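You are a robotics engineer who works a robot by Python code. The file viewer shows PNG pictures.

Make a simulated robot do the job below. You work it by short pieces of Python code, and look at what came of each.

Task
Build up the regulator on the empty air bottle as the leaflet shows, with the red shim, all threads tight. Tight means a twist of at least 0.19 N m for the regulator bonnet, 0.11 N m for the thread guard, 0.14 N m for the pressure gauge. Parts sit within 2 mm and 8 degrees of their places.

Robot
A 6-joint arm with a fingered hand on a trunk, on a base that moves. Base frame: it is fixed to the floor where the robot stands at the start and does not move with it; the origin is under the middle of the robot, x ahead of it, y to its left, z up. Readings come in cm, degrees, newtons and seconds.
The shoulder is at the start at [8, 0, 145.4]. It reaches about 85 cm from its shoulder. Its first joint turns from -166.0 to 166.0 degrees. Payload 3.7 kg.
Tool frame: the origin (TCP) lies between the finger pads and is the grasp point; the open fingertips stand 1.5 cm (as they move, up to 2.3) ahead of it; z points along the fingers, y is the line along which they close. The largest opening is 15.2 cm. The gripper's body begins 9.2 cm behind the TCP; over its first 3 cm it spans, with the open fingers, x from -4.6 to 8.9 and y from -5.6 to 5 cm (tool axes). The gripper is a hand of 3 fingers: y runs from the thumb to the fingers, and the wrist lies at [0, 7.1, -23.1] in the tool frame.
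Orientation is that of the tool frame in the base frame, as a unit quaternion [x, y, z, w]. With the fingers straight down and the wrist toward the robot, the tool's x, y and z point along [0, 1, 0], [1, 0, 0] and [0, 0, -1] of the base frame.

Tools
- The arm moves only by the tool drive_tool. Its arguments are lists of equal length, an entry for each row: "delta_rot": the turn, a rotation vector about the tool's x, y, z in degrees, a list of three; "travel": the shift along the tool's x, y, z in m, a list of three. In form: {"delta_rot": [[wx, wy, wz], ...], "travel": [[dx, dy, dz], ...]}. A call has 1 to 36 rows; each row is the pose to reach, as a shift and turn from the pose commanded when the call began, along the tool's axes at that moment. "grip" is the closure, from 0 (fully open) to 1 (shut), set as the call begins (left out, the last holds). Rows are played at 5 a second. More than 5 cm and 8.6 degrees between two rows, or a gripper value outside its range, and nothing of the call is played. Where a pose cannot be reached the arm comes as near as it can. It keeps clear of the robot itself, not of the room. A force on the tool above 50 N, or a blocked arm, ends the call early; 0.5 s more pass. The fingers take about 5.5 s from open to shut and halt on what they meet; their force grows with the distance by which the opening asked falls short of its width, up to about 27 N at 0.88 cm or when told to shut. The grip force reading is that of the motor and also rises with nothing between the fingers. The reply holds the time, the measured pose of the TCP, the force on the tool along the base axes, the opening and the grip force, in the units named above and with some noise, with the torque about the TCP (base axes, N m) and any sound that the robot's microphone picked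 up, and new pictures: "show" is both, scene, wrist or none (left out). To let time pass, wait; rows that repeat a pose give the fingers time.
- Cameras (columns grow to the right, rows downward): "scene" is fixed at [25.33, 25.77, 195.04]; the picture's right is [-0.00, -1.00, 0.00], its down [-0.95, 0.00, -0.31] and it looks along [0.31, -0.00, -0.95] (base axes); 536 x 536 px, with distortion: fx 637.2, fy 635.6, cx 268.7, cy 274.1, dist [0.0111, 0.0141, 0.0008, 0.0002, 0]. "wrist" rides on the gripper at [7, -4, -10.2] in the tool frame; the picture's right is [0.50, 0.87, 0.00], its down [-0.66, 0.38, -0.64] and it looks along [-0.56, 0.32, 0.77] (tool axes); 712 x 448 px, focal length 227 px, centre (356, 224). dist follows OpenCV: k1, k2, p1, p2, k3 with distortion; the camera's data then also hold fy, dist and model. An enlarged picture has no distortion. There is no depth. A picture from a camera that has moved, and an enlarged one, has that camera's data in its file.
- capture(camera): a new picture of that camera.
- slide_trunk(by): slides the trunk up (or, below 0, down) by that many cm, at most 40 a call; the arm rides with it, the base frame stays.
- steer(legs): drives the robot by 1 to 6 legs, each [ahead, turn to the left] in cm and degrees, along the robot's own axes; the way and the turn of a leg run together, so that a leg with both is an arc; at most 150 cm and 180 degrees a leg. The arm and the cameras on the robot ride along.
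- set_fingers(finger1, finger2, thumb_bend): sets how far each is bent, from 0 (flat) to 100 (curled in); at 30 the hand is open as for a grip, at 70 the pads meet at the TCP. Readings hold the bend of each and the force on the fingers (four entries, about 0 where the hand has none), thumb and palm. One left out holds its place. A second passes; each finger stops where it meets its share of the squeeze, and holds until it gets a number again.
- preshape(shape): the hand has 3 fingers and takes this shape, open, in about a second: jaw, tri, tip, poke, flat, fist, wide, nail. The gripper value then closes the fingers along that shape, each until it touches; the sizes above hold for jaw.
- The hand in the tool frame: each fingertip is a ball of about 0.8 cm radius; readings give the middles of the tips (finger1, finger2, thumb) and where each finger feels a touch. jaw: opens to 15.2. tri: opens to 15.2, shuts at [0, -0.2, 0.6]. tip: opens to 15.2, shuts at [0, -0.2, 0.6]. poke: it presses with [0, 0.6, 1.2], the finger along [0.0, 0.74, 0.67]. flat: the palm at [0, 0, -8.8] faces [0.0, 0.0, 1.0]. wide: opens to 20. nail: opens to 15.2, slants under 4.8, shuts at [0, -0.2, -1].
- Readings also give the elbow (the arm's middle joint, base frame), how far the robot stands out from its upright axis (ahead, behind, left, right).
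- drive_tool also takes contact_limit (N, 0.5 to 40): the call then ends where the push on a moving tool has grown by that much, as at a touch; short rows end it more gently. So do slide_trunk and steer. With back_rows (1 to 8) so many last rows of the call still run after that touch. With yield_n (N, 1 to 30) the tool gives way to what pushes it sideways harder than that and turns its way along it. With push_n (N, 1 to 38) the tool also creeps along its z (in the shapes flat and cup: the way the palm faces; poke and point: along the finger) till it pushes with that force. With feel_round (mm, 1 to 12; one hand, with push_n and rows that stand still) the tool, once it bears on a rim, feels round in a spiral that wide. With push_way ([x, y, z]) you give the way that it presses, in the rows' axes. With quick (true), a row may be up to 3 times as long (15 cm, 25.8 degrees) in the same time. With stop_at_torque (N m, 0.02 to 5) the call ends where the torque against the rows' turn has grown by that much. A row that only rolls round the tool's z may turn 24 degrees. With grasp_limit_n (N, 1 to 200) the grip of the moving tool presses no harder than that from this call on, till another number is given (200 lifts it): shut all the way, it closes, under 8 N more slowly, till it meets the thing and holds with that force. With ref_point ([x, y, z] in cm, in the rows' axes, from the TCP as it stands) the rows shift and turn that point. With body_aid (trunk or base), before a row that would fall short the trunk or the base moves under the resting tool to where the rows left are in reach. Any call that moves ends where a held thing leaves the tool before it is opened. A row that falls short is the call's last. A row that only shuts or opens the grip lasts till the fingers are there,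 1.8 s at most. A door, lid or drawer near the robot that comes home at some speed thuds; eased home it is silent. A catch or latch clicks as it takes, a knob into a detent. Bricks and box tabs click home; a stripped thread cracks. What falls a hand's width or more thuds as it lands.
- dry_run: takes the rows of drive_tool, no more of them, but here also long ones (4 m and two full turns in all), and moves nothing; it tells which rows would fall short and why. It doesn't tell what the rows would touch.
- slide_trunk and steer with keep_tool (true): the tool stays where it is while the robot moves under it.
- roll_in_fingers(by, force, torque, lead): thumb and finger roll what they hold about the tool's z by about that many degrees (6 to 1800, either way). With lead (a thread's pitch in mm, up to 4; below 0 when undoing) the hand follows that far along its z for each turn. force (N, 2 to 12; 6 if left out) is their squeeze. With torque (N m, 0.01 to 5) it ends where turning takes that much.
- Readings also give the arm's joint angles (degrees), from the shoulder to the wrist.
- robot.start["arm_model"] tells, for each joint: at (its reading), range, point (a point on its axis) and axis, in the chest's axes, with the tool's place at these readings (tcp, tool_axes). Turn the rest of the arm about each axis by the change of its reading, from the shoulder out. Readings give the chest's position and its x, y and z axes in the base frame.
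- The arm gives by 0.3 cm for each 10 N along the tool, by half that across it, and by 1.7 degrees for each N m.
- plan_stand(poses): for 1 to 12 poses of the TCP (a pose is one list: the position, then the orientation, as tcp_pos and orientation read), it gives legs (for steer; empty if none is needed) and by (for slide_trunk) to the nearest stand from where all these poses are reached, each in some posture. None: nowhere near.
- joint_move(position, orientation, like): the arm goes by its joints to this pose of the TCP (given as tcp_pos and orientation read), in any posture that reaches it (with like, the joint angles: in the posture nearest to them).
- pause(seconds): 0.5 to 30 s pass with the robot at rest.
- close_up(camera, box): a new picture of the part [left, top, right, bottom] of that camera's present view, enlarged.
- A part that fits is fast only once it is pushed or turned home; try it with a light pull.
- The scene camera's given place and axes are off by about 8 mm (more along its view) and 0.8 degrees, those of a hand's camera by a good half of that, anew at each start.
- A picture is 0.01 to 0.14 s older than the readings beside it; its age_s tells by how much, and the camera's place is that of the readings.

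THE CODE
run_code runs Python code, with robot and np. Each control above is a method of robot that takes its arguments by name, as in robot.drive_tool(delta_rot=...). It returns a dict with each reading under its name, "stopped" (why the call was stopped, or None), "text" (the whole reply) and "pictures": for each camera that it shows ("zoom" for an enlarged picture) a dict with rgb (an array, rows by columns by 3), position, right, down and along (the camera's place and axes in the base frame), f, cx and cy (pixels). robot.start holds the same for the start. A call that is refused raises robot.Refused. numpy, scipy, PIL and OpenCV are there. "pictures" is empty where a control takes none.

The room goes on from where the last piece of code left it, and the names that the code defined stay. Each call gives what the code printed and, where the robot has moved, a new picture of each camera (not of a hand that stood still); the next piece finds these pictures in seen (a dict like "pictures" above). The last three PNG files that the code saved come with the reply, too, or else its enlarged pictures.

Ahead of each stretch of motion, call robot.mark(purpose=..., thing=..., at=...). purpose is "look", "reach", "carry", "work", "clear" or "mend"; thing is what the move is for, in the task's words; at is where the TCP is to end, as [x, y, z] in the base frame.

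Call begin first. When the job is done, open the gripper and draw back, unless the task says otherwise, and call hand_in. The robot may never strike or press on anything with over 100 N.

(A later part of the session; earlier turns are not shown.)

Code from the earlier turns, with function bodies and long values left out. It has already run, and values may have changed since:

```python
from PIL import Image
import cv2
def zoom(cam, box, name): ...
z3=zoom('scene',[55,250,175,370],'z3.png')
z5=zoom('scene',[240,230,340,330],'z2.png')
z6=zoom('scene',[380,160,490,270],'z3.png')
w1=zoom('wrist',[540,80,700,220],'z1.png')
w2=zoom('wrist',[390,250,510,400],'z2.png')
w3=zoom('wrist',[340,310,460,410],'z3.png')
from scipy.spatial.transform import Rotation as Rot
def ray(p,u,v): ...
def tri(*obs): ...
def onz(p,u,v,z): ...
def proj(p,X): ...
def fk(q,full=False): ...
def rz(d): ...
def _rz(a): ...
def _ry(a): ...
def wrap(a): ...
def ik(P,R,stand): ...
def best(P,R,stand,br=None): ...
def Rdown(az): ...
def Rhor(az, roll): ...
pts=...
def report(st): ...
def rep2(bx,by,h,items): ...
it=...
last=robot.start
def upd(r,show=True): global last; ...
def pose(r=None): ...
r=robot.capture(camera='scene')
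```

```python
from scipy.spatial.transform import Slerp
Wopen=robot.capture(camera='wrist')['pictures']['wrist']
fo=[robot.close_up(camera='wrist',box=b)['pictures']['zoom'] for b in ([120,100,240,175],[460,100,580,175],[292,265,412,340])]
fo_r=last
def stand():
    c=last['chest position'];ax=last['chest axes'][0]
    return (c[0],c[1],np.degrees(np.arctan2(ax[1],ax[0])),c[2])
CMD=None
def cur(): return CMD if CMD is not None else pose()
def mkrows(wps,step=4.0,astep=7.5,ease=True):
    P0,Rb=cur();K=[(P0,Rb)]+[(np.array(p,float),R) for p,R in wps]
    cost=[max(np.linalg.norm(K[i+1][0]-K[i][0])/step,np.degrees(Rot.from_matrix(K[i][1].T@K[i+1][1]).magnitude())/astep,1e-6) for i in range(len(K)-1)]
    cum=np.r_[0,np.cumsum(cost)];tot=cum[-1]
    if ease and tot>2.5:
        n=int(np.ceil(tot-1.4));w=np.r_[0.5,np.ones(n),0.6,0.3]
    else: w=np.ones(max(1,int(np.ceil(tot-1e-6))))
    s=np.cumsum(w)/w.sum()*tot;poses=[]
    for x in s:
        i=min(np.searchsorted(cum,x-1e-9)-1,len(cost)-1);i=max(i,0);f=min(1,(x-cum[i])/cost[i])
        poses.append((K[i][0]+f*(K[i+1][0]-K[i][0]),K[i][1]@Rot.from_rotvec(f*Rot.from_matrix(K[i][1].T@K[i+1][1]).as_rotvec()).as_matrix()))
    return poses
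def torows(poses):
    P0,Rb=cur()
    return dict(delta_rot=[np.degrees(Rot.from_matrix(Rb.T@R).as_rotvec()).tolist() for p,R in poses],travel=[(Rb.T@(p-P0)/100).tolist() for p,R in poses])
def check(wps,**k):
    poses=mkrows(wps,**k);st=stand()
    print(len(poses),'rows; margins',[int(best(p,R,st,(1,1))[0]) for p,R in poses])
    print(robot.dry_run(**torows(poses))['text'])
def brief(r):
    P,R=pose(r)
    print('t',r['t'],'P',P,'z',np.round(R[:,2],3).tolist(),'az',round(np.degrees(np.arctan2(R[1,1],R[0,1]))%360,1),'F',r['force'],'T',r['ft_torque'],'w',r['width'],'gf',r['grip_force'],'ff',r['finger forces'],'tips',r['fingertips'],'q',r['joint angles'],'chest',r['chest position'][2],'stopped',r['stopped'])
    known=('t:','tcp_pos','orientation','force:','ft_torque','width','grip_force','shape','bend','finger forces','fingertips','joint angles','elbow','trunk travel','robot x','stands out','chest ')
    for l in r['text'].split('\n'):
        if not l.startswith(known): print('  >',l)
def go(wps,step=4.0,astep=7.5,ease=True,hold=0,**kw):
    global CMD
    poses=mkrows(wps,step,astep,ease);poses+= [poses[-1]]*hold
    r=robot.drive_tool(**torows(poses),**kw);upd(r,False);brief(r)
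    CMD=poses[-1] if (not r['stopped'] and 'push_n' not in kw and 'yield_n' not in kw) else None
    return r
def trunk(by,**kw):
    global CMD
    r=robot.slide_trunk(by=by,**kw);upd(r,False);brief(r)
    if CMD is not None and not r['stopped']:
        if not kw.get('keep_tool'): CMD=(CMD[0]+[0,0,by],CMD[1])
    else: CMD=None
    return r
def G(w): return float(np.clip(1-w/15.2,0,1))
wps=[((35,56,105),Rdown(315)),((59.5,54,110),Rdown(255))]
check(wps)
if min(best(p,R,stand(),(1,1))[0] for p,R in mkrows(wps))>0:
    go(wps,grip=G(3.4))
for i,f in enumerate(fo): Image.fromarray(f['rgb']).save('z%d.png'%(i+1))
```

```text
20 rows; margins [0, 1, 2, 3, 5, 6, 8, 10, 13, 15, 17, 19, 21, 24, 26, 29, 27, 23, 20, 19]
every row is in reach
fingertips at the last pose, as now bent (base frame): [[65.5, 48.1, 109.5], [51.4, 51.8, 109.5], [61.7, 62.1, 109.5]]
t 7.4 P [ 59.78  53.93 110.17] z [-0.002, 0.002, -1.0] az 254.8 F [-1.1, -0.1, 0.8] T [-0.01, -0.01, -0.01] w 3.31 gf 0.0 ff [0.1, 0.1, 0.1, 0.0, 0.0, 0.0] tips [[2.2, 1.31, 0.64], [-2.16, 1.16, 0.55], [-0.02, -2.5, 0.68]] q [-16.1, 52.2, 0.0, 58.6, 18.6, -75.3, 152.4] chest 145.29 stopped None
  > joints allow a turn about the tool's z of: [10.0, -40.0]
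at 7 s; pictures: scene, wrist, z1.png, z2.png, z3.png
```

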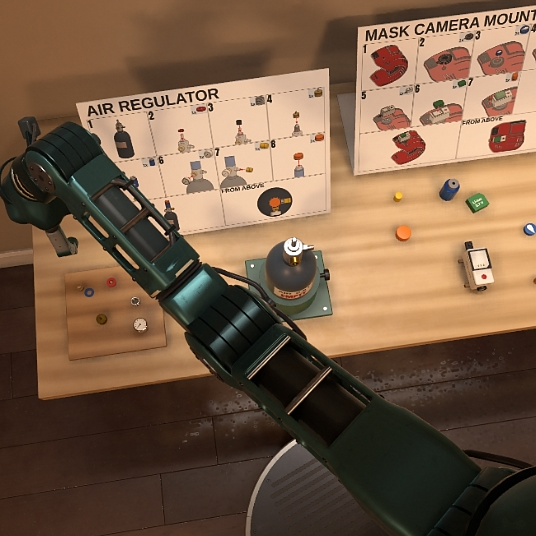

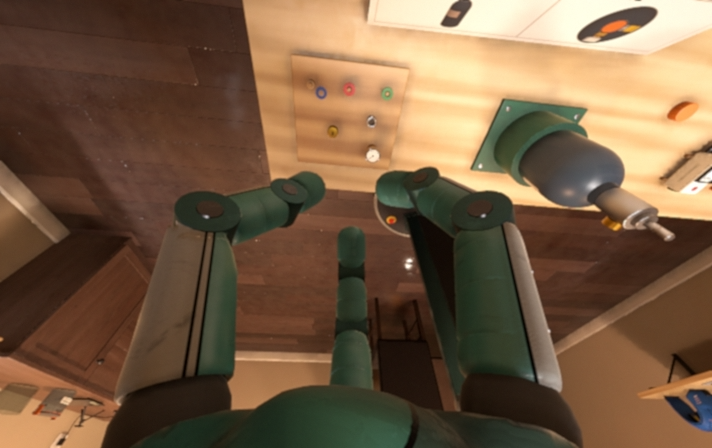

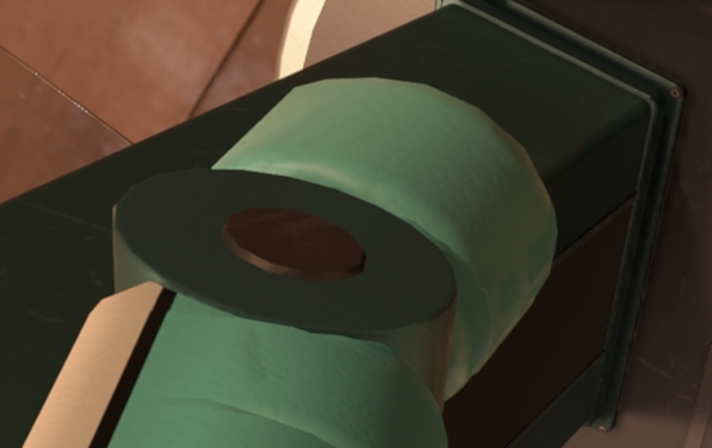

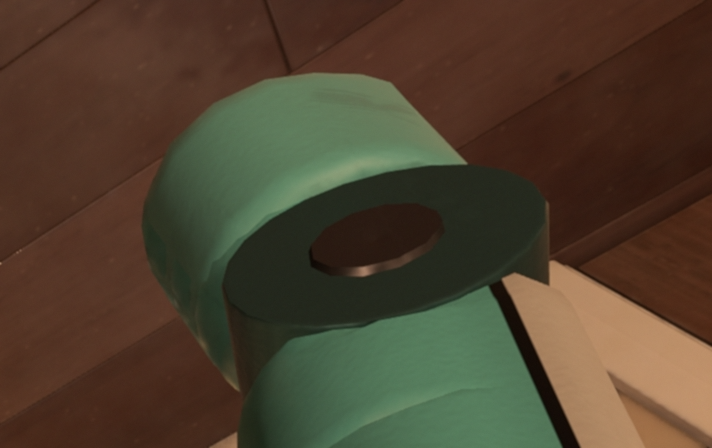

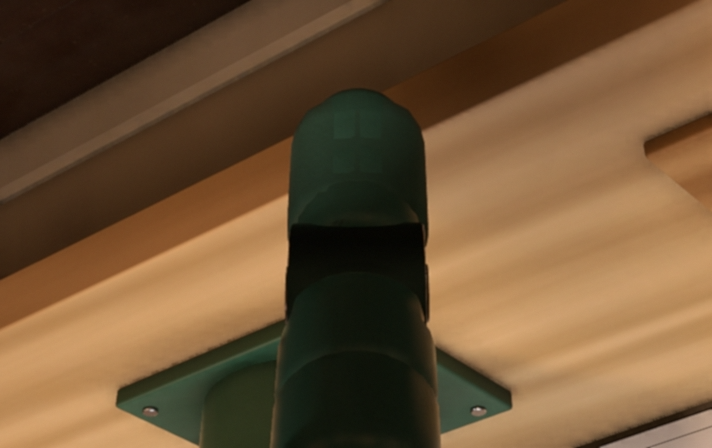

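```python
for i in range(4):
    p=robot.capture(camera='wrist')['pictures']['wrist'];print(p['position'].tolist(),p['along'].tolist())
v1a=zoom('wrist',[280,50,440,170],'z1.png')
v1b=zoom('wrist',[460,85,620,185],'z2.png')
v1c=zoom('wrist',[575,175,695,250],'z3.png')
r1=last
```

```text
[67.46, 56.03, 120.59] [-0.6236, -0.1654, -0.764]
[67.46, 56.03, 120.59] [-0.6236, -0.1654, -0.764]
[67.46, 56.03, 120.59] [-0.6236, -0.1654, -0.764]
[67.46, 56.03, 120.59] [-0.6236, -0.1654, -0.764]
at 7 s; pictures: z1.png, z2.png, z3.png
```

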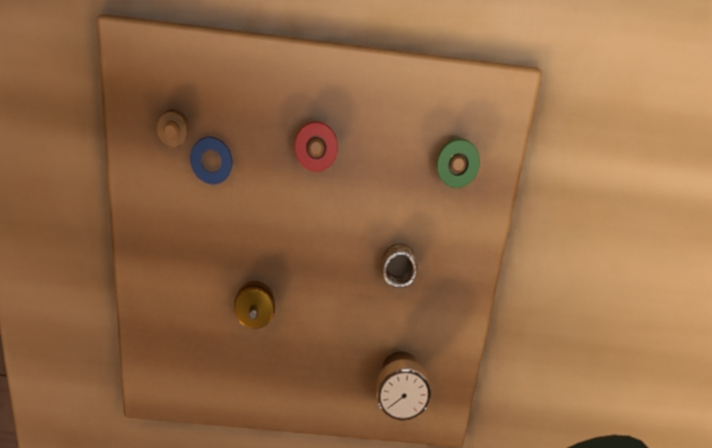

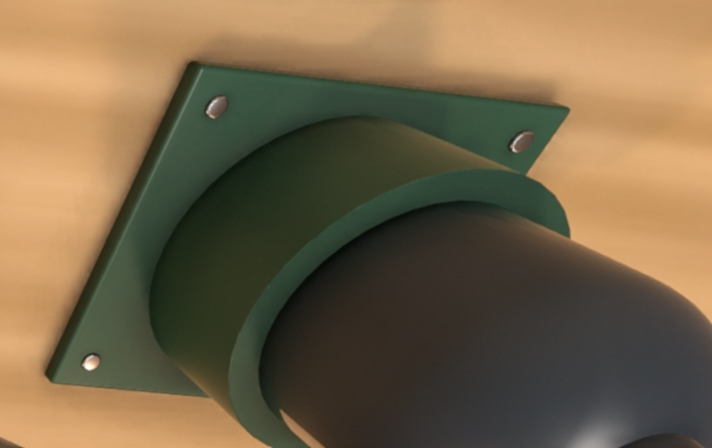

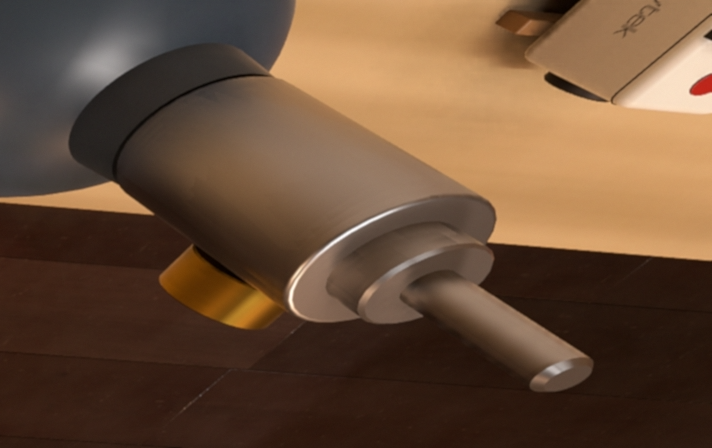

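```python
from scipy.optimize import least_squares
OBS=[]
def add(p,**k):
    for n,uv in k.items(): OBS.append((n,p,np.array(uv,float)))
add(z3,tnl=(63,490),tfl=(44,104),tfr=(459,48),blue=(153,189),red=(251,143),green=(392.5,123.5),ptip=(201,301),peg=(109,161),gauge=(379,332.5),spring=(356.5,228))
add(z5,snl=(107,468),sfl=(66,189),snr=(456,419),sfr=(407,143),stem=(291,49))
add(z6,org=(116,351),bon=(358,113))
add(w1,tnl=(338,34),tfl=(613,194),blue=(435,256),red=(367,355),ptip=(331,273),peg=(514,243))
add(w2,snl=(326,72),sfl=(444,103),snr=(239,160))
add(w3,org=(440,141),bon=(461,261))
add(v1a,tfl=(99,17),tfr=(540,70),tnl=(125,416),blue=(211.5,161),red=(316,147),green=(458.5,164),ptip=(253.5,315),peg=(172,131),gauge=(404,395.5),spring=(400,269))
add(v1b,sfl=(218,107),snl=(92,362),sfr=(523,142))
add(v1c,stem=(564,376))
add(fo[2],snr=(151,411),snl=(477,410))
def camR(p): 
    M=np.array([p['right'],p['down'],p['along']]).T;U,_,Vt=np.linalg.svd(M);return U@Vt
def isscene(p): return p['position'][2]>190
def vkey(p): return tuple(np.round(p['position'],2))+tuple(np.round(p['along'],4))
CAL=dict(s=np.zeros(6),w=np.zeros(6));VC={}
def fix(p,e=None,dv=None):
    if e is None: e=CAL['s' if isscene(p) else 'w']
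    R=camR(p);pos=p['position']+R@e[:3];R=R@Rot.from_rotvec(np.radians(e[3:])).as_matrix()
    if dv is not None: pos=pos+dv[:3];R=Rot.from_rotvec(np.radians(dv[3:])).as_matrix()@R
    q=dict(p);q.update(position=pos,right=R[:,0],down=R[:,1],along=R[:,2]);return q
def ba(sp=0.04,sr=0.05,verbose=True):
    global PTS
    names=sorted({n for n,p,uv in OBS if len({vkey(q) for m,q,_ in OBS if m==n})>1})
    views=sorted({vkey(p) for n,p,uv in OBS if not isscene(p)})
    X0=[tri(*[(p,*uv) for m,p,uv in OBS if m==n])[0] for n in names]
    ob=[(names.index(n),p,uv,-1 if isscene(p) else views.index(vkey(p))) for n,p,uv in OBS if n in names]
    nv=len(views)
    def res(x):
        dv=x[12:12+6*nv].reshape(-1,6);X=x[12+6*nv:].reshape(-1,3);r=[];c={}
        for i,p,uv,v in ob:
            if id(p) not in c: c[id(p)]=fix(p,x[:6]) if v<0 else fix(p,x[6:12],dv[v])
            r+=list((proj(c[id(p)],X[i])-uv)/1.0)
        return np.r_[r,x[:6]/[.6,.6,1,.6,.6,.6],x[6:12]/[.3,.3,.5,.35,.35,.35],(dv/[sp,sp,sp,sr,sr,sr]).ravel()]
    s=least_squares(res,np.r_[CAL['s'],CAL['w'],np.zeros(6*nv),np.ravel(X0)],loss='soft_l1',f_scale=2)
    sd=np.sqrt(np.diag(np.linalg.inv(s.jac.T@s.jac)))
    CAL['s']=s.x[:6];CAL['w']=s.x[6:12];PTS=dict(zip(names,s.x[12+6*nv:].reshape(-1,3)))
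    for v,d in zip(views,s.x[12:12+6*nv].reshape(-1,6)): VC[v]=d
    if verbose:
        print('scene',s.x[:6],sd[:6]);print('wrist',s.x[6:12],sd[6:12]);print('rms',np.sqrt(np.mean(s.fun[:2*len(ob)]**2)))
        print([(names[o[0]],o[3],e.round(1).tolist()) for o,e in zip(ob,s.fun[:2*len(ob)].reshape(-1,2)) if np.abs(e).max()>2.5])
        for v in views: print(np.array(v[:3]),VC[v])
        for n,d in zip(names,sd[12+6*nv:].reshape(-1,3)): print(n,PTS[n],d)
ba()
```

```text
scene [ 0.01  0.5  -0.77  0.29  0.5  -0.25] [0.44 0.36 0.68 0.17 0.22 0.27]
wrist [ 0.47 -0.03  0.04 -0.    0.03  0.84] [0.2  0.26 0.31 0.19 0.2  0.28]
rms 15.281106129116713
[('snl', 1, [1.8, 4.5]), ('snr', 1, [-0.7, -2.7]), ('snr', 0, [2.9, 1.6]), ('snl', 0, [-128.9, -62.2])]
[  2.8   57.49 108.98] [-0.02 -0.01 -0.04  0.01  0.07 -0.01]
[ 18.17  51.73 108.9 ] [ 0.03  0.01  0.04 -0.01 -0.07  0.01]
[ 67.46  56.03 120.59] [-0.01  0.   -0.    0.01  0.02 -0.01]
blue [58.96 58.79 78.81] [0.16 0.24 0.49]
bon [ 80.65 -11.77  82.05] [0.48 0.42 0.62]
gauge [51.99 48.17 81.7 ] [0.1  0.15 0.49]
green [61.62 48.55 79.75] [0.15 0.18 0.5 ]
org [71.55 -2.03 78.77] [0.36 0.32 0.59]
peg [59.87 60.47 79.86] [0.16 0.25 0.48]
ptip [53.58 55.85 80.59] [0.13 0.2  0.47]
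red [60.74 54.54 79.68] [0.16 0.21 0.49]
sfl [64.46 27.8  78.89] [0.2  0.13 0.52]
sfr [66.28 15.41 78.92] [0.25 0.18 0.55]
snl [54.1  26.33 79.04] [0.14 0.1  0.53]
snr [56.03 13.82 78.29] [0.18 0.17 0.5 ]
spring [56.97 49.76 79.83] [0.13 0.17 0.5 ]
stem [ 60.06  20.93 104.27] [0.18 0.16 0.41]
tfl [62.82 63.91 78.54] [0.18 0.29 0.5 ]
tfr [65.5  46.16 78.36] [0.18 0.18 0.51]
tnl [46.07 61.41 78.52] [0.14 0.22 0.48]
at 7 s; pictures: none, as the robot has not moved
```

```python
OBS[-1]=('sfl',OBS[-1][1],OBS[-1][2]);ba()
# fingertip check
def overlay(p,items,name,raw=False):
    im=p['rgb'].copy();q=p if raw else fix(p,None,VC.get(vkey(p)))
    for X in items:
        uv=proj(q,np.atleast_2d(X))
        for u,v in uv:
            if abs(u)<5000 and abs(v)<5000: cv2.circle(im,(int(round(u*8)),int(round(v*8))),8 if len(uv)>1 else 20,(0,255,255),-1,cv2.LINE_AA,3)
    Image.fromarray(im).save(name)
def circ(C,r,n=(0,0,1),k=36):
    n=np.array(n,float);n/=np.linalg.norm(n);a=np.cross(n,[1,0,0] if abs(n[0])<.9 else [0,1,0]);a/=np.linalg.norm(a);b=np.cross(n,a)
    t=np.linspace(0,2*np.pi,k,endpoint=False);return np.array(C)+r*(np.outer(np.cos(t),a)+np.outer(np.sin(t),b))
Rct=Rdown(0).T@camR(w1);print(np.round(Rct,4))
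for r_,p in ((robot.start,w1),(fo_r,fo[0]),(r1,v1a)):
    P,R=pose(r_);print(R.T@(p['position']-P),np.degrees(Rot.from_matrix(R.T@camR(p)@Rct.T).as_rotvec()))
Pct=np.array([6.96,-4.03,-10.2])
def toolpose(p):
    R=camR(p)@Rct.T;return p['position']-R@Pct,R
def tipitems(p,r):
    P,R=toolpose(p);q=fix(p)
    return [circ(P+R@t,0.8,P+R@t-q['position']) for t in np.array(r['fingertips'])]
v1d=robot.close_up(camera='wrist',box=[262,155,442,268])['pictures']['zoom']
overlay(v1d,tipitems(v1d,r1),'z1.png');overlay(fo[2],tipitems(fo[2],fo_r),'z2.png');overlay(Wopen,tipitems(Wopen,fo_r),'z3.png')
```

```text
scene [ 0.54 -0.21 -0.89 -0.01  0.19 -0.79] [0.45 0.31 0.58 0.15 0.22 0.23]
wrist [ 0.32 -0.18 -0.09 -0.37  0.19  0.34] [0.18 0.25 0.3  0.16 0.18 0.22]
rms 0.365756529502961
[]
[  2.8   57.49 108.98] [-0.01  0.   -0.    0.01  0.   -0.  ]
[ 18.17  51.73 108.9 ] [ 0.01 -0.    0.02 -0.02 -0.02  0.01]
[ 67.46  56.03 120.59] [-0.   -0.   -0.03  0.01 -0.01 -0.01]
blue [58.76 59.   78.62] [0.13 0.18 0.46]
bon [ 80.83 -11.29  82.51] [0.41 0.35 0.57]
gauge [51.88 48.26 81.57] [0.09 0.11 0.46]
green [61.53 48.75 79.56] [0.13 0.14 0.47]
org [71.73 -1.72 79.13] [0.31 0.27 0.55]
peg [59.66 60.7  79.65] [0.14 0.19 0.45]
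ptip [53.39 56.   80.43] [0.11 0.15 0.45]
red [60.6  54.76 79.51] [0.13 0.16 0.46]
sfl [64.56 27.96 78.75] [0.16 0.12 0.49]
sfr [66.51 15.57 78.72] [0.21 0.16 0.5 ]
snl [54.17 26.33 78.74] [0.12 0.09 0.49]
snr [56.11 13.98 78.83] [0.16 0.15 0.48]
spring [56.85 49.91 79.66] [0.11 0.13 0.47]
stem [ 60.38  20.97 104.17] [0.14 0.15 0.41]
tfl [62.59 64.19 78.29] [0.15 0.22 0.46]
tfr [65.45 46.39 78.15] [0.15 0.15 0.48]
tnl [45.77 61.51 78.37] [0.12 0.17 0.45]
[[ 0.5  -0.66 -0.56]
 [ 0.87  0.38  0.32]
 [-0.   -0.64  0.77]]
[  6.89  -4.06 -10.2 ] [ 0.  0. -0.]
[  7.08  -3.9  -10.27] [ 0.16 -0.04 -0.03]
[  6.84  -4.05 -10.43] [-0.1  -0.01 -0.18]
at 7 s; pictures: z1.png, z2.png, z3.png
```

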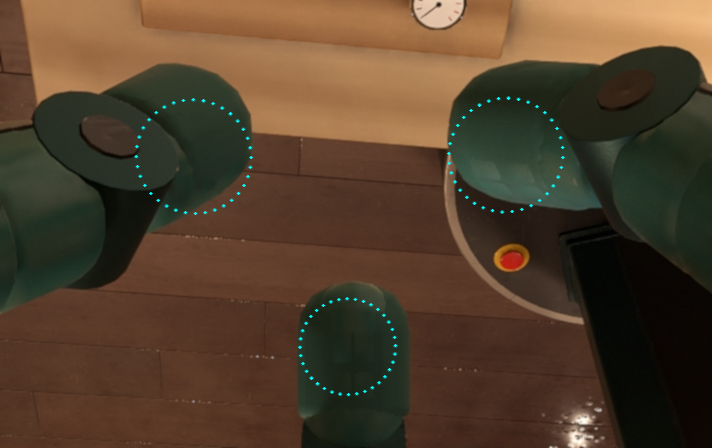

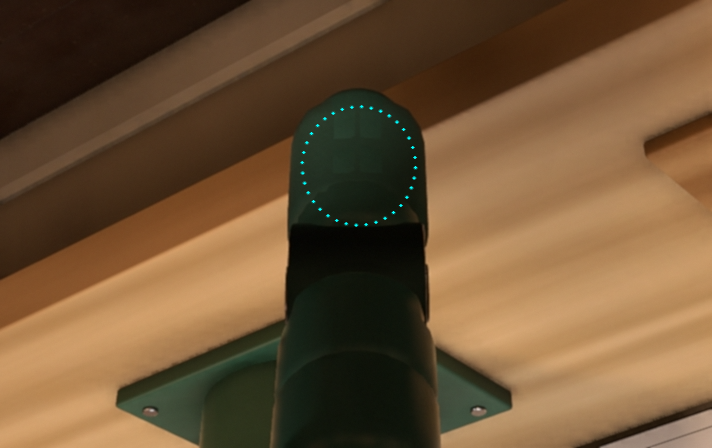

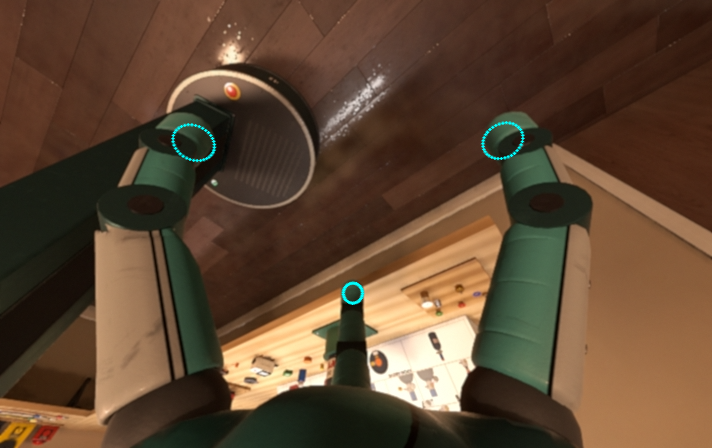

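```python
def wcap(): return robot.capture(camera='wrist')['pictures']['wrist']
def true():
    P,R=toolpose(wcap());return P,R
def zoomat(X,name=None,w=120,cam='wrist'):
    p=fix(robot.capture(camera=cam)['pictures'][cam]);u,v=proj(p,X)
    W,H=(712,448) if cam=='wrist' else (536,536);h=w*H/W
    u=np.clip(u,w/2,W-w/2);v=np.clip(v,h/2,H-h/2)
    z=robot.close_up(camera=cam,box=[int(u-w/2),int(v-h/2),int(u+w/2),int(v+h/2)])['pictures']['zoom']
    if name: Image.fromarray(z['rgb']).save(name)
    return z
def err():
    P,R=true()
    print('true',P,'z',np.round(R[:,2],4).tolist(),'' if CMD is None else ('minus cmd',P-CMD[0],np.degrees(Rot.from_matrix(R@CMD[1].T).as_rotvec())))
err()
trunk(-24);err()
v2a=zoomat((PTS['red']+PTS['peg'])/2,'z1.png',160)
v2b=zoomat((PTS['green']+PTS['spring'])/2,'z2.png',160)
v2c=zoomat((PTS['ptip']+PTS['gauge'])/2,'z3.png',160)
for v,ns in ((v2a,('red','blue','peg')),(v2b,('green','spring')),(v2c,('ptip','gauge'))):
    print([(n,proj(fix(v),PTS[n])) for n in ns])
```

```text
true [ 59.67  53.94 110.41] z [-0.0023, 0.0006, -1.0] ('minus cmd', array([ 0.17, -0.06,  0.41]), array([0.04, 0.13, 0.01]))
t 10.6 P [59.74 53.83 86.21] z [-0.002, 0.002, -1.0] az 254.9 F [-0.2, -0.5, 0.2] T [0.01, -0.01, -0.03] w 3.31 gf 0.1 ff [0.1, 0.1, 0.0, 0.0, 0.0, 0.0] tips [[2.2, 1.31, 0.64], [-2.16, 1.16, 0.55], [-0.02, -2.5, 0.68]] q [-16.1, 52.1, 0.0, 59.0, 18.6, -75.5, 152.3] chest 121.44 stopped None
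true [59.76 53.94 86.4 ] z [0.0012, 0.0, -1.0] ('minus cmd', array([ 0.26, -0.06,  0.4 ]), array([ 0.  , -0.07,  0.04]))
[('red', array([531.64, 241.96])), ('blue', array([288.89, 258.73])), ('peg', array([177.46, 211.1 ]))]
[('green', array([436.04, 121.07])), ('spring', array([286.53, 317.79]))]
[('ptip', array([187.61, 149.74])), ('gauge', array([516.82, 298.09]))]
at 11 s; pictures: scene, wrist, z1.png, z2.png, z3.png
```

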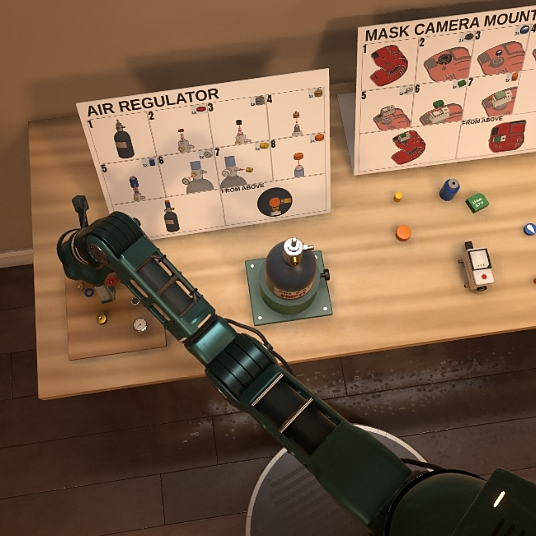

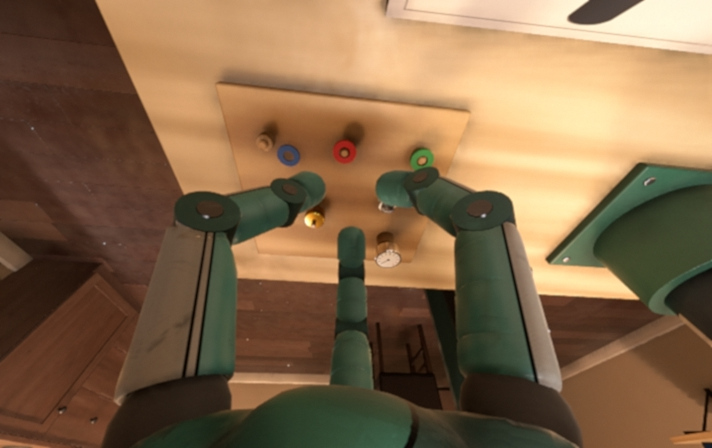

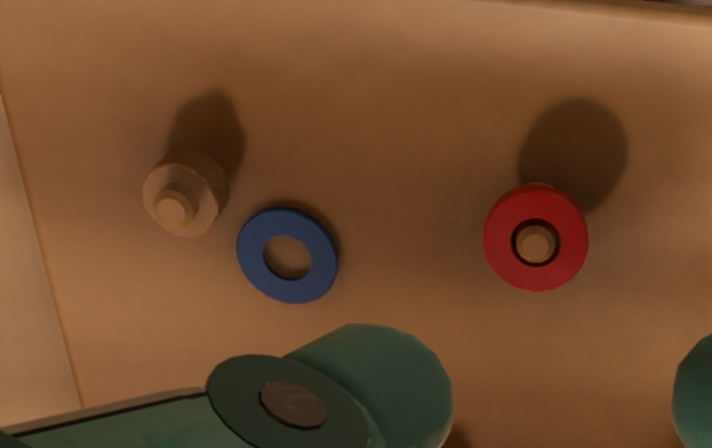

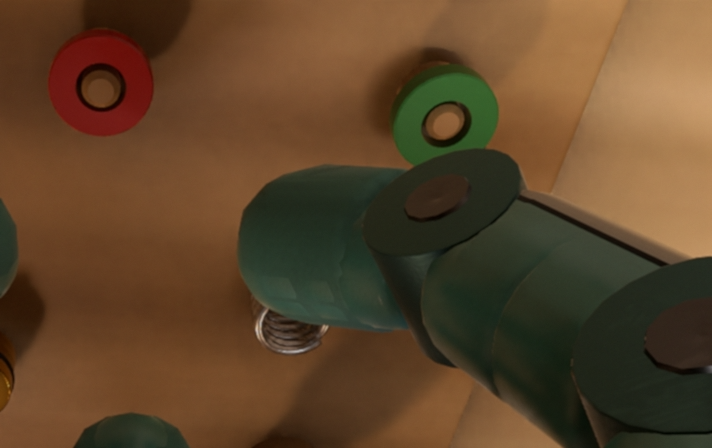

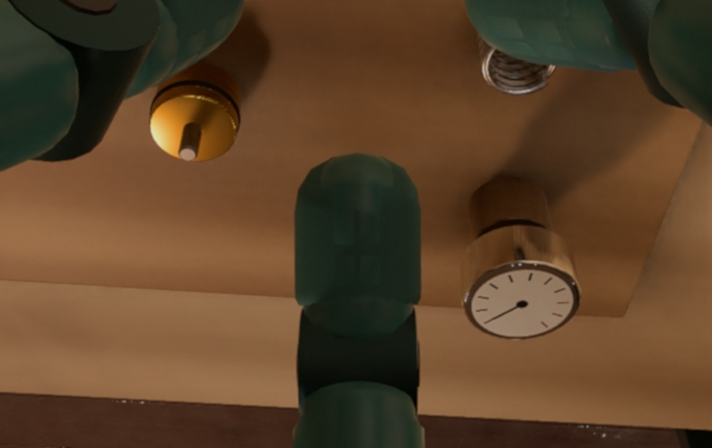

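```python
add(v2a,red=(536,241.5),blue=(286.5,257),peg=(171.5,211))
add(v2b,green=(445.5,124))
add(v2c,ptip=(187.5,154),gauge=(522,304))
v2d=zoomat(PTS['tfl'],'z1.png',160);v2e=zoomat(PTS['tfr'],'z2.png',160);v2f=zoomat((PTS['sfl']+PTS['snl'])/2,'z3.png',180)
ba()
```

```text
scene [ 0.5  -0.06 -0.36  0.06  0.21 -0.66] [0.43 0.29 0.47 0.13 0.21 0.24]
wrist [ 0.4  -0.03  0.04 -0.45  0.23  0.54] [0.16 0.24 0.28 0.1  0.17 0.19]
rms 0.43370772725599976
[]
[  2.8   57.49 108.98] [-0.   -0.01  0.02 -0.02 -0.03 -0.02]
[ 18.17  51.73 108.9 ] [ 0.01  0.02  0.04 -0.   -0.04  0.01]
[ 67.46  56.03 120.59] [ 0.04  0.01 -0.02  0.04 -0.06 -0.  ]
[67.51 56.04 96.61] [-0.05 -0.02 -0.04 -0.01  0.01  0.01]
blue [58.76 58.79 78.97] [0.11 0.13 0.37]
bon [ 80.48 -11.02  82.89] [0.29 0.26 0.43]
gauge [51.89 48.12 81.95] [0.08 0.08 0.37]
green [61.46 48.58 80.02] [0.09 0.11 0.37]
org [71.48 -1.51 79.52] [0.22 0.2  0.42]
peg [59.63 60.48 80.03] [0.12 0.13 0.37]
ptip [53.4  55.82 80.79] [0.1  0.1  0.37]
red [60.56 54.54 79.89] [0.1  0.12 0.37]
sfl [64.42 27.95 79.13] [0.09 0.12 0.39]
sfr [66.32 15.65 79.15] [0.13 0.14 0.39]
snl [54.11 26.36 79.13] [0.08 0.08 0.39]
snr [56.03 14.09 79.14] [0.13 0.11 0.39]
spring [56.82 49.76 80.04] [0.08 0.11 0.39]
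stem [ 60.23  21.02 104.36] [0.1  0.14 0.36]
tfl [62.55 63.91 78.7 ] [0.13 0.15 0.38]
tfr [65.34 46.25 78.56] [0.09 0.13 0.39]
tnl [45.86 61.29 78.71] [0.12 0.1  0.38]
at 11 s; pictures: z1.png, z2.png, z3.png
```

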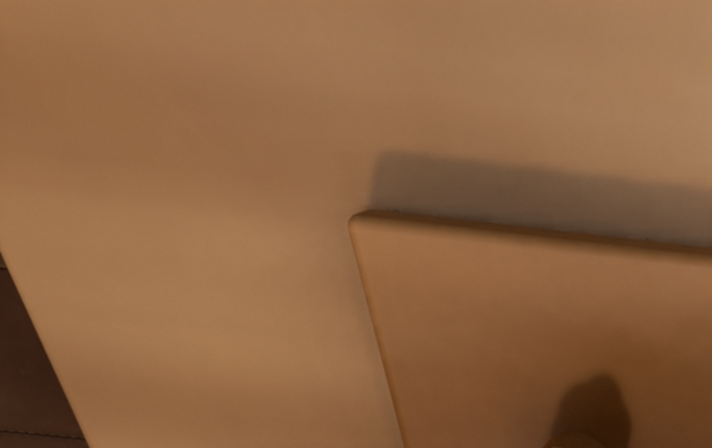

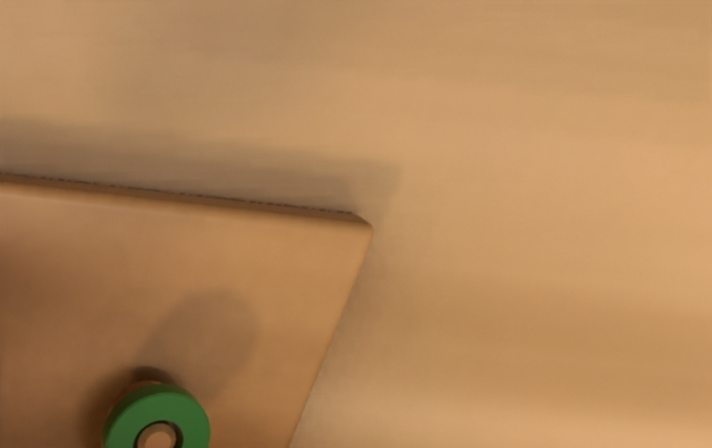

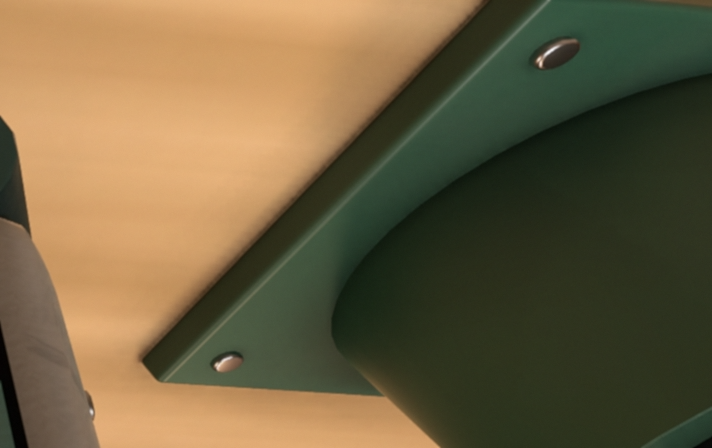

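```python
add(v2f,sfl=(557,54),snl=(228,363))
def bright(p,name,g=0.5):
    im=(255*(p['rgb']/255.)**g).astype(np.uint8);q=dict(p);q['rgb']=im;Image.fromarray(im).save(name);return q
P,R=true()
ft=[zoomat(P+R@np.array(t),None,90) for t in last['fingertips']]
for i,f in enumerate(ft): overlay(bright(f,'z%d.png'%(i+1)),tipitems(f,last),'z%d.png'%(i+1))
```

```text
at 11 s; pictures: z1.png, z2.png, z3.png
```

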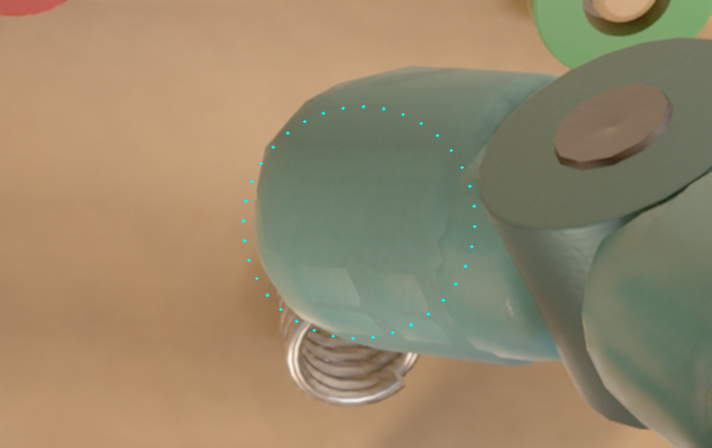

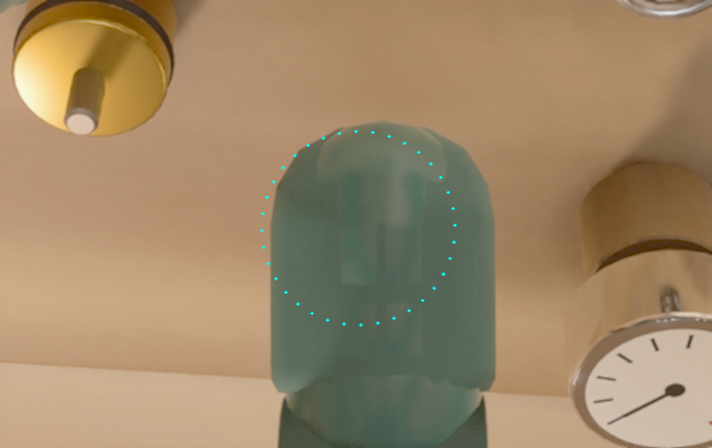

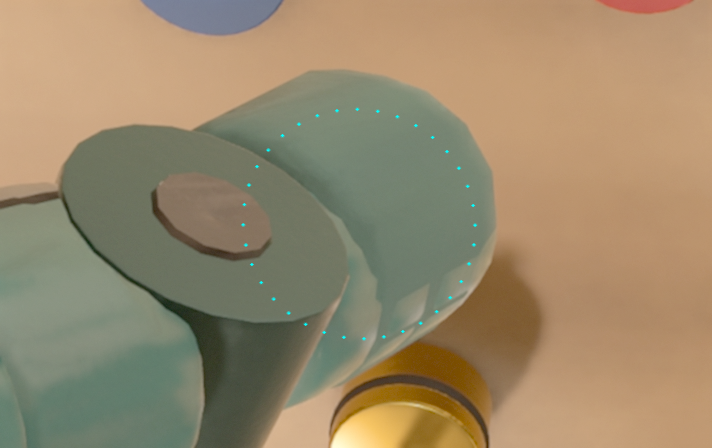

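```python
EXTRA=[] # (picture, point in tool frame, measured uv, sigma uv)
def tipuv(p,t):
    P,R=toolpose(p);return proj(fix(p),P+R@np.array(t))
for f,t,du in zip(ft,last['fingertips'],[(15,0),(23,-5),(15,0)]): EXTRA.append((f,np.array(t),tipuv(f,t)+du,np.array([4,10.])))
EXTRA.append((fo[2],np.array(fo_r['fingertips'][1]),np.array([357.5,155]),np.array([2,12.])))
def ba(sp=0.04,sr=0.05,verbose=True,only=None):
    global PTS
    names=sorted({n for n,p,uv in OBS if len({vkey(q) for m,q,_ in OBS if m==n})>1})
    views=sorted({vkey(p) for n,p,uv in OBS if not isscene(p)})
    X0=[tri(*[(fix(p),*uv) for m,p,uv in OBS if m==n])[0] for n in names]
    ob=[(names.index(n),p,uv,-1 if isscene(p) else views.index(vkey(p))) for n,p,uv in OBS if n in names]
    nv=len(views);ex=[(p,toolpose(p)[0]+toolpose(p)[1]@t,uv,sg) for p,t,uv,sg in EXTRA]
    def res(x):
        dv=x[12:12+6*nv].reshape(-1,6);X=x[12+6*nv:].reshape(-1,3);r=[];c={}
        for i,p,uv,v in ob:
            if id(p) not in c: c[id(p)]=fix(p,x[:6]) if v<0 else fix(p,x[6:12],dv[v])
            r+=list((proj(c[id(p)],X[i])-uv)/1.0)
        for p,Xe,uv,sg in ex: r+=list((proj(fix(p,x[6:12]),Xe)-uv)/sg)
        return np.r_[r,x[:6]/[.6,.6,1,.6,.6,.6],x[6:12]/[.3,.3,.5,.35,.35,.35],(dv/[sp,sp,sp,sr,sr,sr]).ravel()]
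    s=least_squares(res,np.r_[CAL['s'],CAL['w'],np.ravel([VC.get(v,np.zeros(6)) for v in views]),np.ravel(X0)],loss='soft_l1',f_scale=2,max_nfev=25)
    sd=np.sqrt(np.diag(np.linalg.inv(s.jac.T@s.jac)))
    CAL['s']=s.x[:6];CAL['w']=s.x[6:12];PTS=dict(zip(names,s.x[12+6*nv:].reshape(-1,3)))
    for v,d in zip(views,s.x[12:12+6*nv].reshape(-1,6)): VC[v]=d
    if verbose:
        print('scene',s.x[:6],sd[:6]);print('wrist',s.x[6:12],sd[6:12]);print('rms',np.sqrt(np.mean(s.fun[:2*len(ob)]**2)),'extra',s.fun[2*len(ob):2*len(ob)+2*len(ex)])
        print([(names[o[0]],o[3],e.round(1).tolist()) for o,e in zip(ob,s.fun[:2*len(ob)].reshape(-1,2)) if np.abs(e).max()>2.5])
        if only is None:
            for v in views: print(np.array(v[:3]),VC[v])
        for n,d in zip(names,sd[12+6*nv:].reshape(-1,3)):
            if only is None or n in only: print(n,PTS[n],d)
ba()
def off():
    P,R=true();return P-cur()[0]
o=off();print(o)
tgt=PTS['red']+[0,0,2.2]
check([(tgt-o,Rdown(255))])
go([(tgt-o,Rdown(255))],step=1.5,grip=G(2.9));err()
v3=zoomat(PTS['red'],None,160);overlay(bright(v3,'z1.png',.7),tipitems(v3,last)+[circ(PTS['red'],.9),PTS['red']],'z1.png')
```

```text
scene [ 0.57 -0.1  -0.41  0.06  0.13 -0.84] [0.43 0.26 0.26 0.12 0.2  0.12]
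wrist [ 0.26 -0.02  0.03 -0.46  0.37  0.39] [0.03 0.05 0.09 0.09 0.07 0.11]
rms 0.4404641671951106 extra [ 0.26 -0.04 -2.68  0.35  0.34 -0.23  0.57 -0.12]
[]
[  2.8   57.49 108.98] [-0.   -0.01  0.02 -0.02 -0.03 -0.03]
[ 18.17  51.73 108.9 ] [ 0.01  0.02  0.04  0.   -0.04  0.02]
[ 67.46  56.03 120.59] [ 0.04  0.01 -0.01  0.03 -0.05 -0.02]
[67.51 56.04 96.61] [-0.05 -0.02 -0.05  0.    0.01  0.03]
blue [58.69 58.89 78.95] [0.07 0.05 0.1 ]
bon [ 80.63 -10.89  82.93] [0.17 0.2  0.21]
gauge [51.85 48.18 81.93] [0.06 0.04 0.1 ]
green [61.43 48.67 79.99] [0.06 0.05 0.11]
org [71.6  -1.41 79.54] [0.13 0.15 0.19]
peg [59.56 60.59 80.02] [0.07 0.06 0.1 ]
ptip [53.34 55.89 80.77] [0.06 0.05 0.09]
red [60.51 54.64 79.87] [0.06 0.05 0.1 ]
sfl [64.44 28.05 79.15] [0.06 0.07 0.11]
sfr [66.39 15.74 79.16] [0.08 0.1  0.14]
snl [54.13 26.41 79.16] [0.06 0.06 0.12]
snr [56.1  14.15 79.15] [0.08 0.09 0.13]
spring [56.78 49.84 80.02] [0.06 0.05 0.14]
stem [ 60.28  21.08 104.37] [0.08 0.11 0.1 ]
tfl [62.47 64.02 78.69] [0.08 0.07 0.12]
tfr [65.32 46.35 78.55] [0.07 0.06 0.15]
tnl [45.77 61.35 78.68] [0.07 0.06 0.1 ]
[ 0.26 -0.06  0.4 ]
2 rows; margins [21, 23]
every row is in reach
fingertips at the last pose, as now bent (base frame): [[62.2, 52.8, 81.3], [58.0, 54.0, 81.3], [61.1, 57.0, 81.3]]
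t 11.8 P [60.44 54.61 81.88] z [-0.002, 0.0, -1.0] az 254.9 F [-0.6, 0.2, 0.5] T [-0.01, 0.0, 0.01] w 2.89 gf 0.1 ff [0.0, 0.0, 0.1, 0.1, 0.0, 0.0] tips [[2.02, 1.1, 0.62], [-1.87, 1.16, 0.58], [0.01, -2.32, 0.57]] q [-16.1, 53.5, 0.0, 46.4, 20.0, -65.0, 148.5] chest 121.5 stopped None
  > joints allow a turn about the tool's z of: [20.0, -30.0]
true [60.39 54.71 81.98] z [-0.001, -0.0021, -1.0] ('minus cmd', array([0.13, 0.01, 0.32]), array([-0.12,  0.06,  0.13]))
at 12 s; pictures: scene, wrist, z1.png
```

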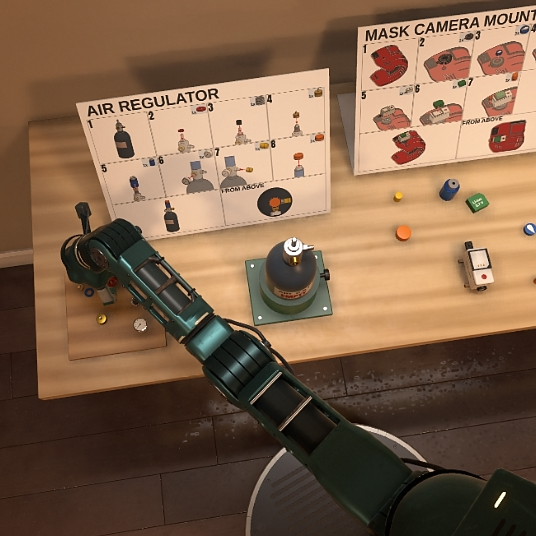

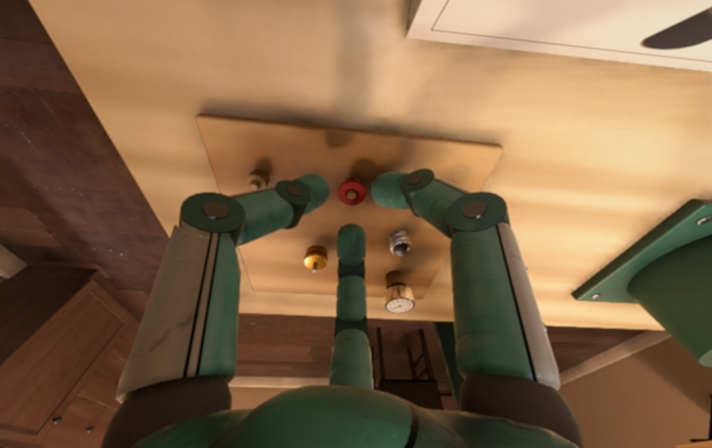

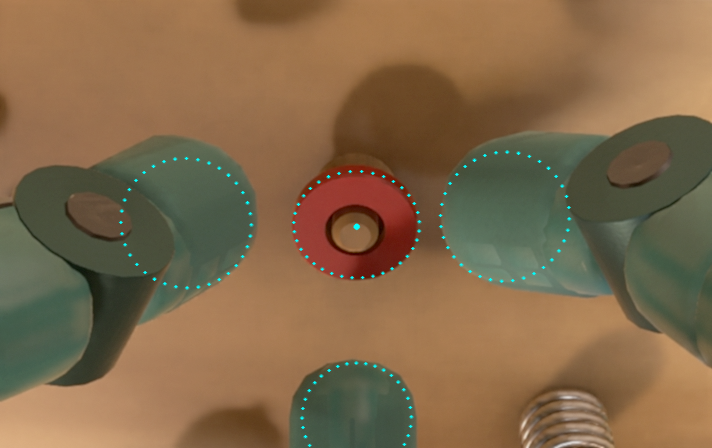

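```python
v3b=zoomat((PTS['spring']+PTS['gauge'])/2-[0,0,.7],None,160);bright(v3b,'z2.png',.7)
v3c=zoomat(PTS['ptip']-[0,0,1],None,120);bright(v3c,'z3.png',.7)
o=(off()+np.array([.2,-.03,.3]))/2
tgt=np.array([60.51,54.64,80.3])
go([(tgt-o,Rdown(255))],step=0.5,ease=False,contact_limit=3);err()
v4=zoomat(PTS['red'],None,120);overlay(bright(v4,'z1.png',.7),tipitems(v4,last)+[circ(PTS['red'],.9),PTS['red']],'z1.png')
```

```text
t 13.6 P [60.46 54.54 80.3 ] z [-0.002, 0.002, -1.0] az 254.9 F [0.0, -0.2, 0.5] T [0.03, -0.02, -0.02] w 2.88 gf 0.0 ff [0.1, 0.2, 0.0, 0.0, 0.2, 0.0] tips [[2.02, 1.1, 0.62], [-2.05, 1.12, 0.57], [0.01, -2.32, 0.57]] q [-16.0, 53.2, 0.0, 43.5, 20.6, -62.1, 147.1] chest 121.5 stopped stopped in row 4: the force on the tool changed by as much as was asked; the commanded pose now lies on the row's line, as far along as the tool got
  > touch: [-, [-1.89, 1.09, 1.63], -]
  > joints allow a turn about the tool's z of: [20.0, -20.0]
  > stopped in row 4: the force on the tool changed by as much as was asked; the commanded pose now lies on the row's line, as far along as the tool got
true [60.38 54.48 80.58] z [-0.0012, -0.0003, -1.0]
at 14 s; pictures: scene, wrist, z2.png, z3.png, z1.png
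```

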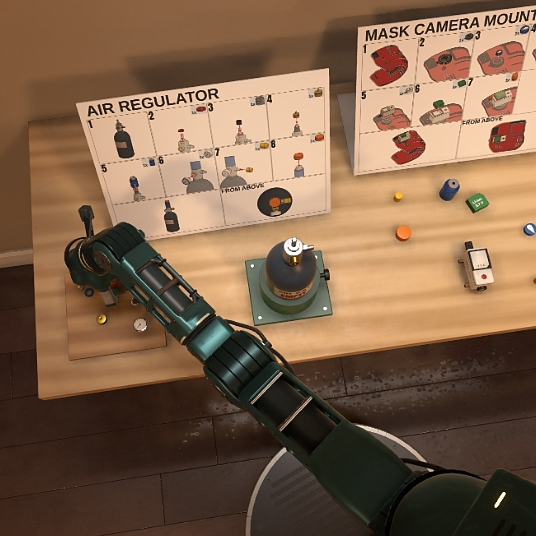

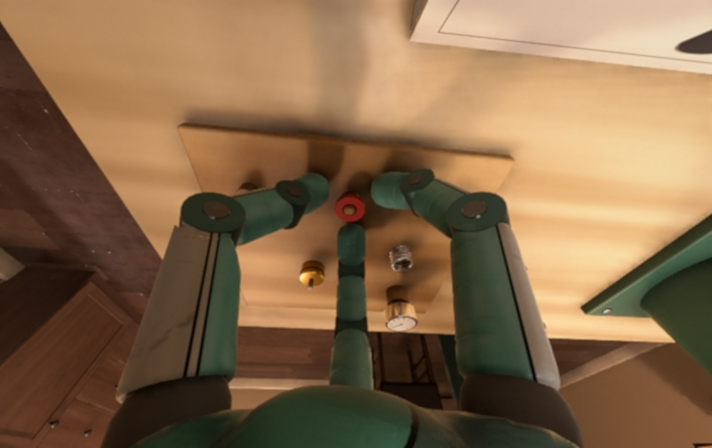

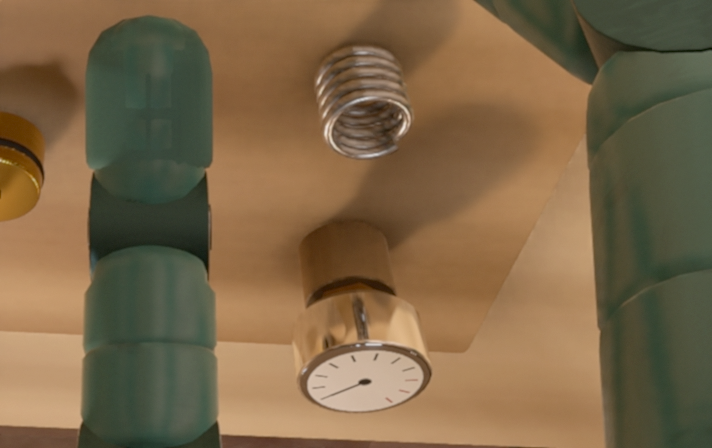

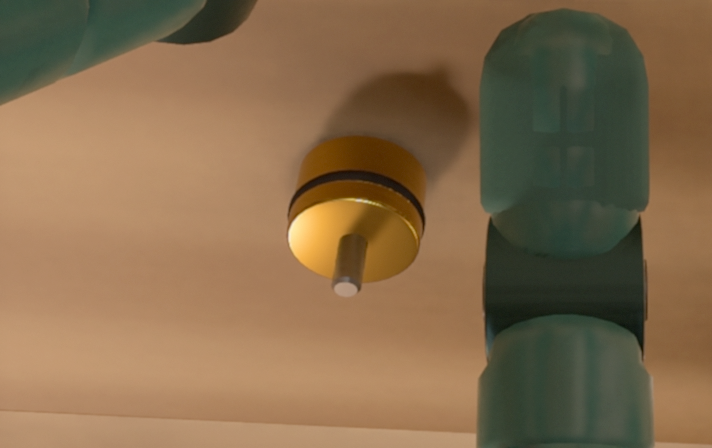

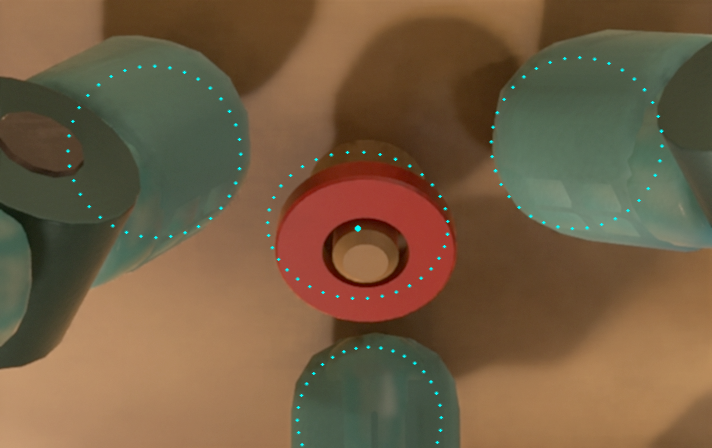

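```python
from scipy.ndimage import map_coordinates, gaussian_filter
def intool(p):
    q=dict(p);q.update(position=Pct.copy(),right=Rct[:,0],down=Rct[:,1],along=Rct[:,2]);return fix(q,CAL['w'])
def edgefit(q,model,x0,srch=(12,6,3),prior=None,name=None,thr=2.0):
    # model(x) -> list of 3D polylines; snaps them to image edges
    im=gaussian_filter(255*(q['rgb']/255.)**.7,(1,1,0));x=np.array(x0,float)
    for S in srch:
        L=[proj(q,c) for c in model(x)];uv=np.vstack(L);t=np.vstack([np.gradient(l,axis=0) for l in L]);n=np.c_[t[:,1],-t[:,0]];n/=np.linalg.norm(n,axis=1)[:,None]
        s=np.arange(-S,S+.01,.25);pp=uv[:,None]+s[None,:,None]*n[:,None]
        v=np.stack([map_coordinates(im[...,c],[pp[...,1],pp[...,0]],order=1,mode='nearest') for c in range(3)],-1)
        g=gaussian_filter(np.linalg.norm(np.gradient(v,.25,axis=1),axis=-1),(0,2));k=(g*np.exp(-.5*(s/S/1.2)**2)).argmax(1);ok=g[np.arange(len(k)),k]>thr
        e=uv+s[k][:,None]*n
        def res(x):
            r=(((np.vstack([proj(q,c) for c in model(x)])-e)*n).sum(1))[ok]
            return r if prior is None else np.r_[r,(x-np.array(x0))/prior]
        so=least_squares(res,x,loss='cauchy',f_scale=1.0);x=so.x
    if name:
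        o=(255*(q['rgb']/255.)**.7).astype(np.uint8).copy()
        for u,v in np.vstack([proj(q,c) for c in model(x)]): cv2.circle(o,(int(round(u*8)),int(round(v*8))),8,(0,255,255),-1,cv2.LINE_AA,3)
        Image.fromarray(o).save(name)
    return x,float(np.median(np.abs(so.fun))),int(ok.sum())
def guess(q,u,v,wpx,d):
    o,dr=ray(q,u,v);return o+dr*(d*q['f']/wpx)/(dr@q['along'])
v5=zoomat(PTS['red'],None,120)
for v,(u,vv,w) in ((v2a,(536,240,104)),(v3,(355,226,125)),(v4,(366,250,179)),(v5,(366,250,179))):
    q=intool(v);x=edgefit(q,lambda x:[circ(x,.9,k=60)],guess(q,u,vv,w,1.8),srch=(5,3,2),name='z1.png');P,R=toolpose(v);print(x,P+R@x[0],v['age_s'])
x2=edgefit(q,lambda r:[circ(x[0],r[0],k=40)],[.44],srch=(4,2),name='z2.png');print(np.round(x2[0],3).tolist())
```

```text
(array([ 0.63, -0.92,  6.39]), 0.1792682269803056, 60) [60.61 54.68 80.01] 0.091
(array([0.09, 0.03, 2.12]), 0.24415397174433084, 60) [60.46 54.66 79.86] 0.091
(array([-0.16,  0.03,  0.72]), 0.21415164307284407, 60) [60.22 54.49 79.87] 0.095
(array([-0.16,  0.03,  0.72]), 0.21788333230058893, 60) [60.22 54.49 79.86] 0.095
[0.44]
at 14 s; pictures: z1.png, z2.png
```

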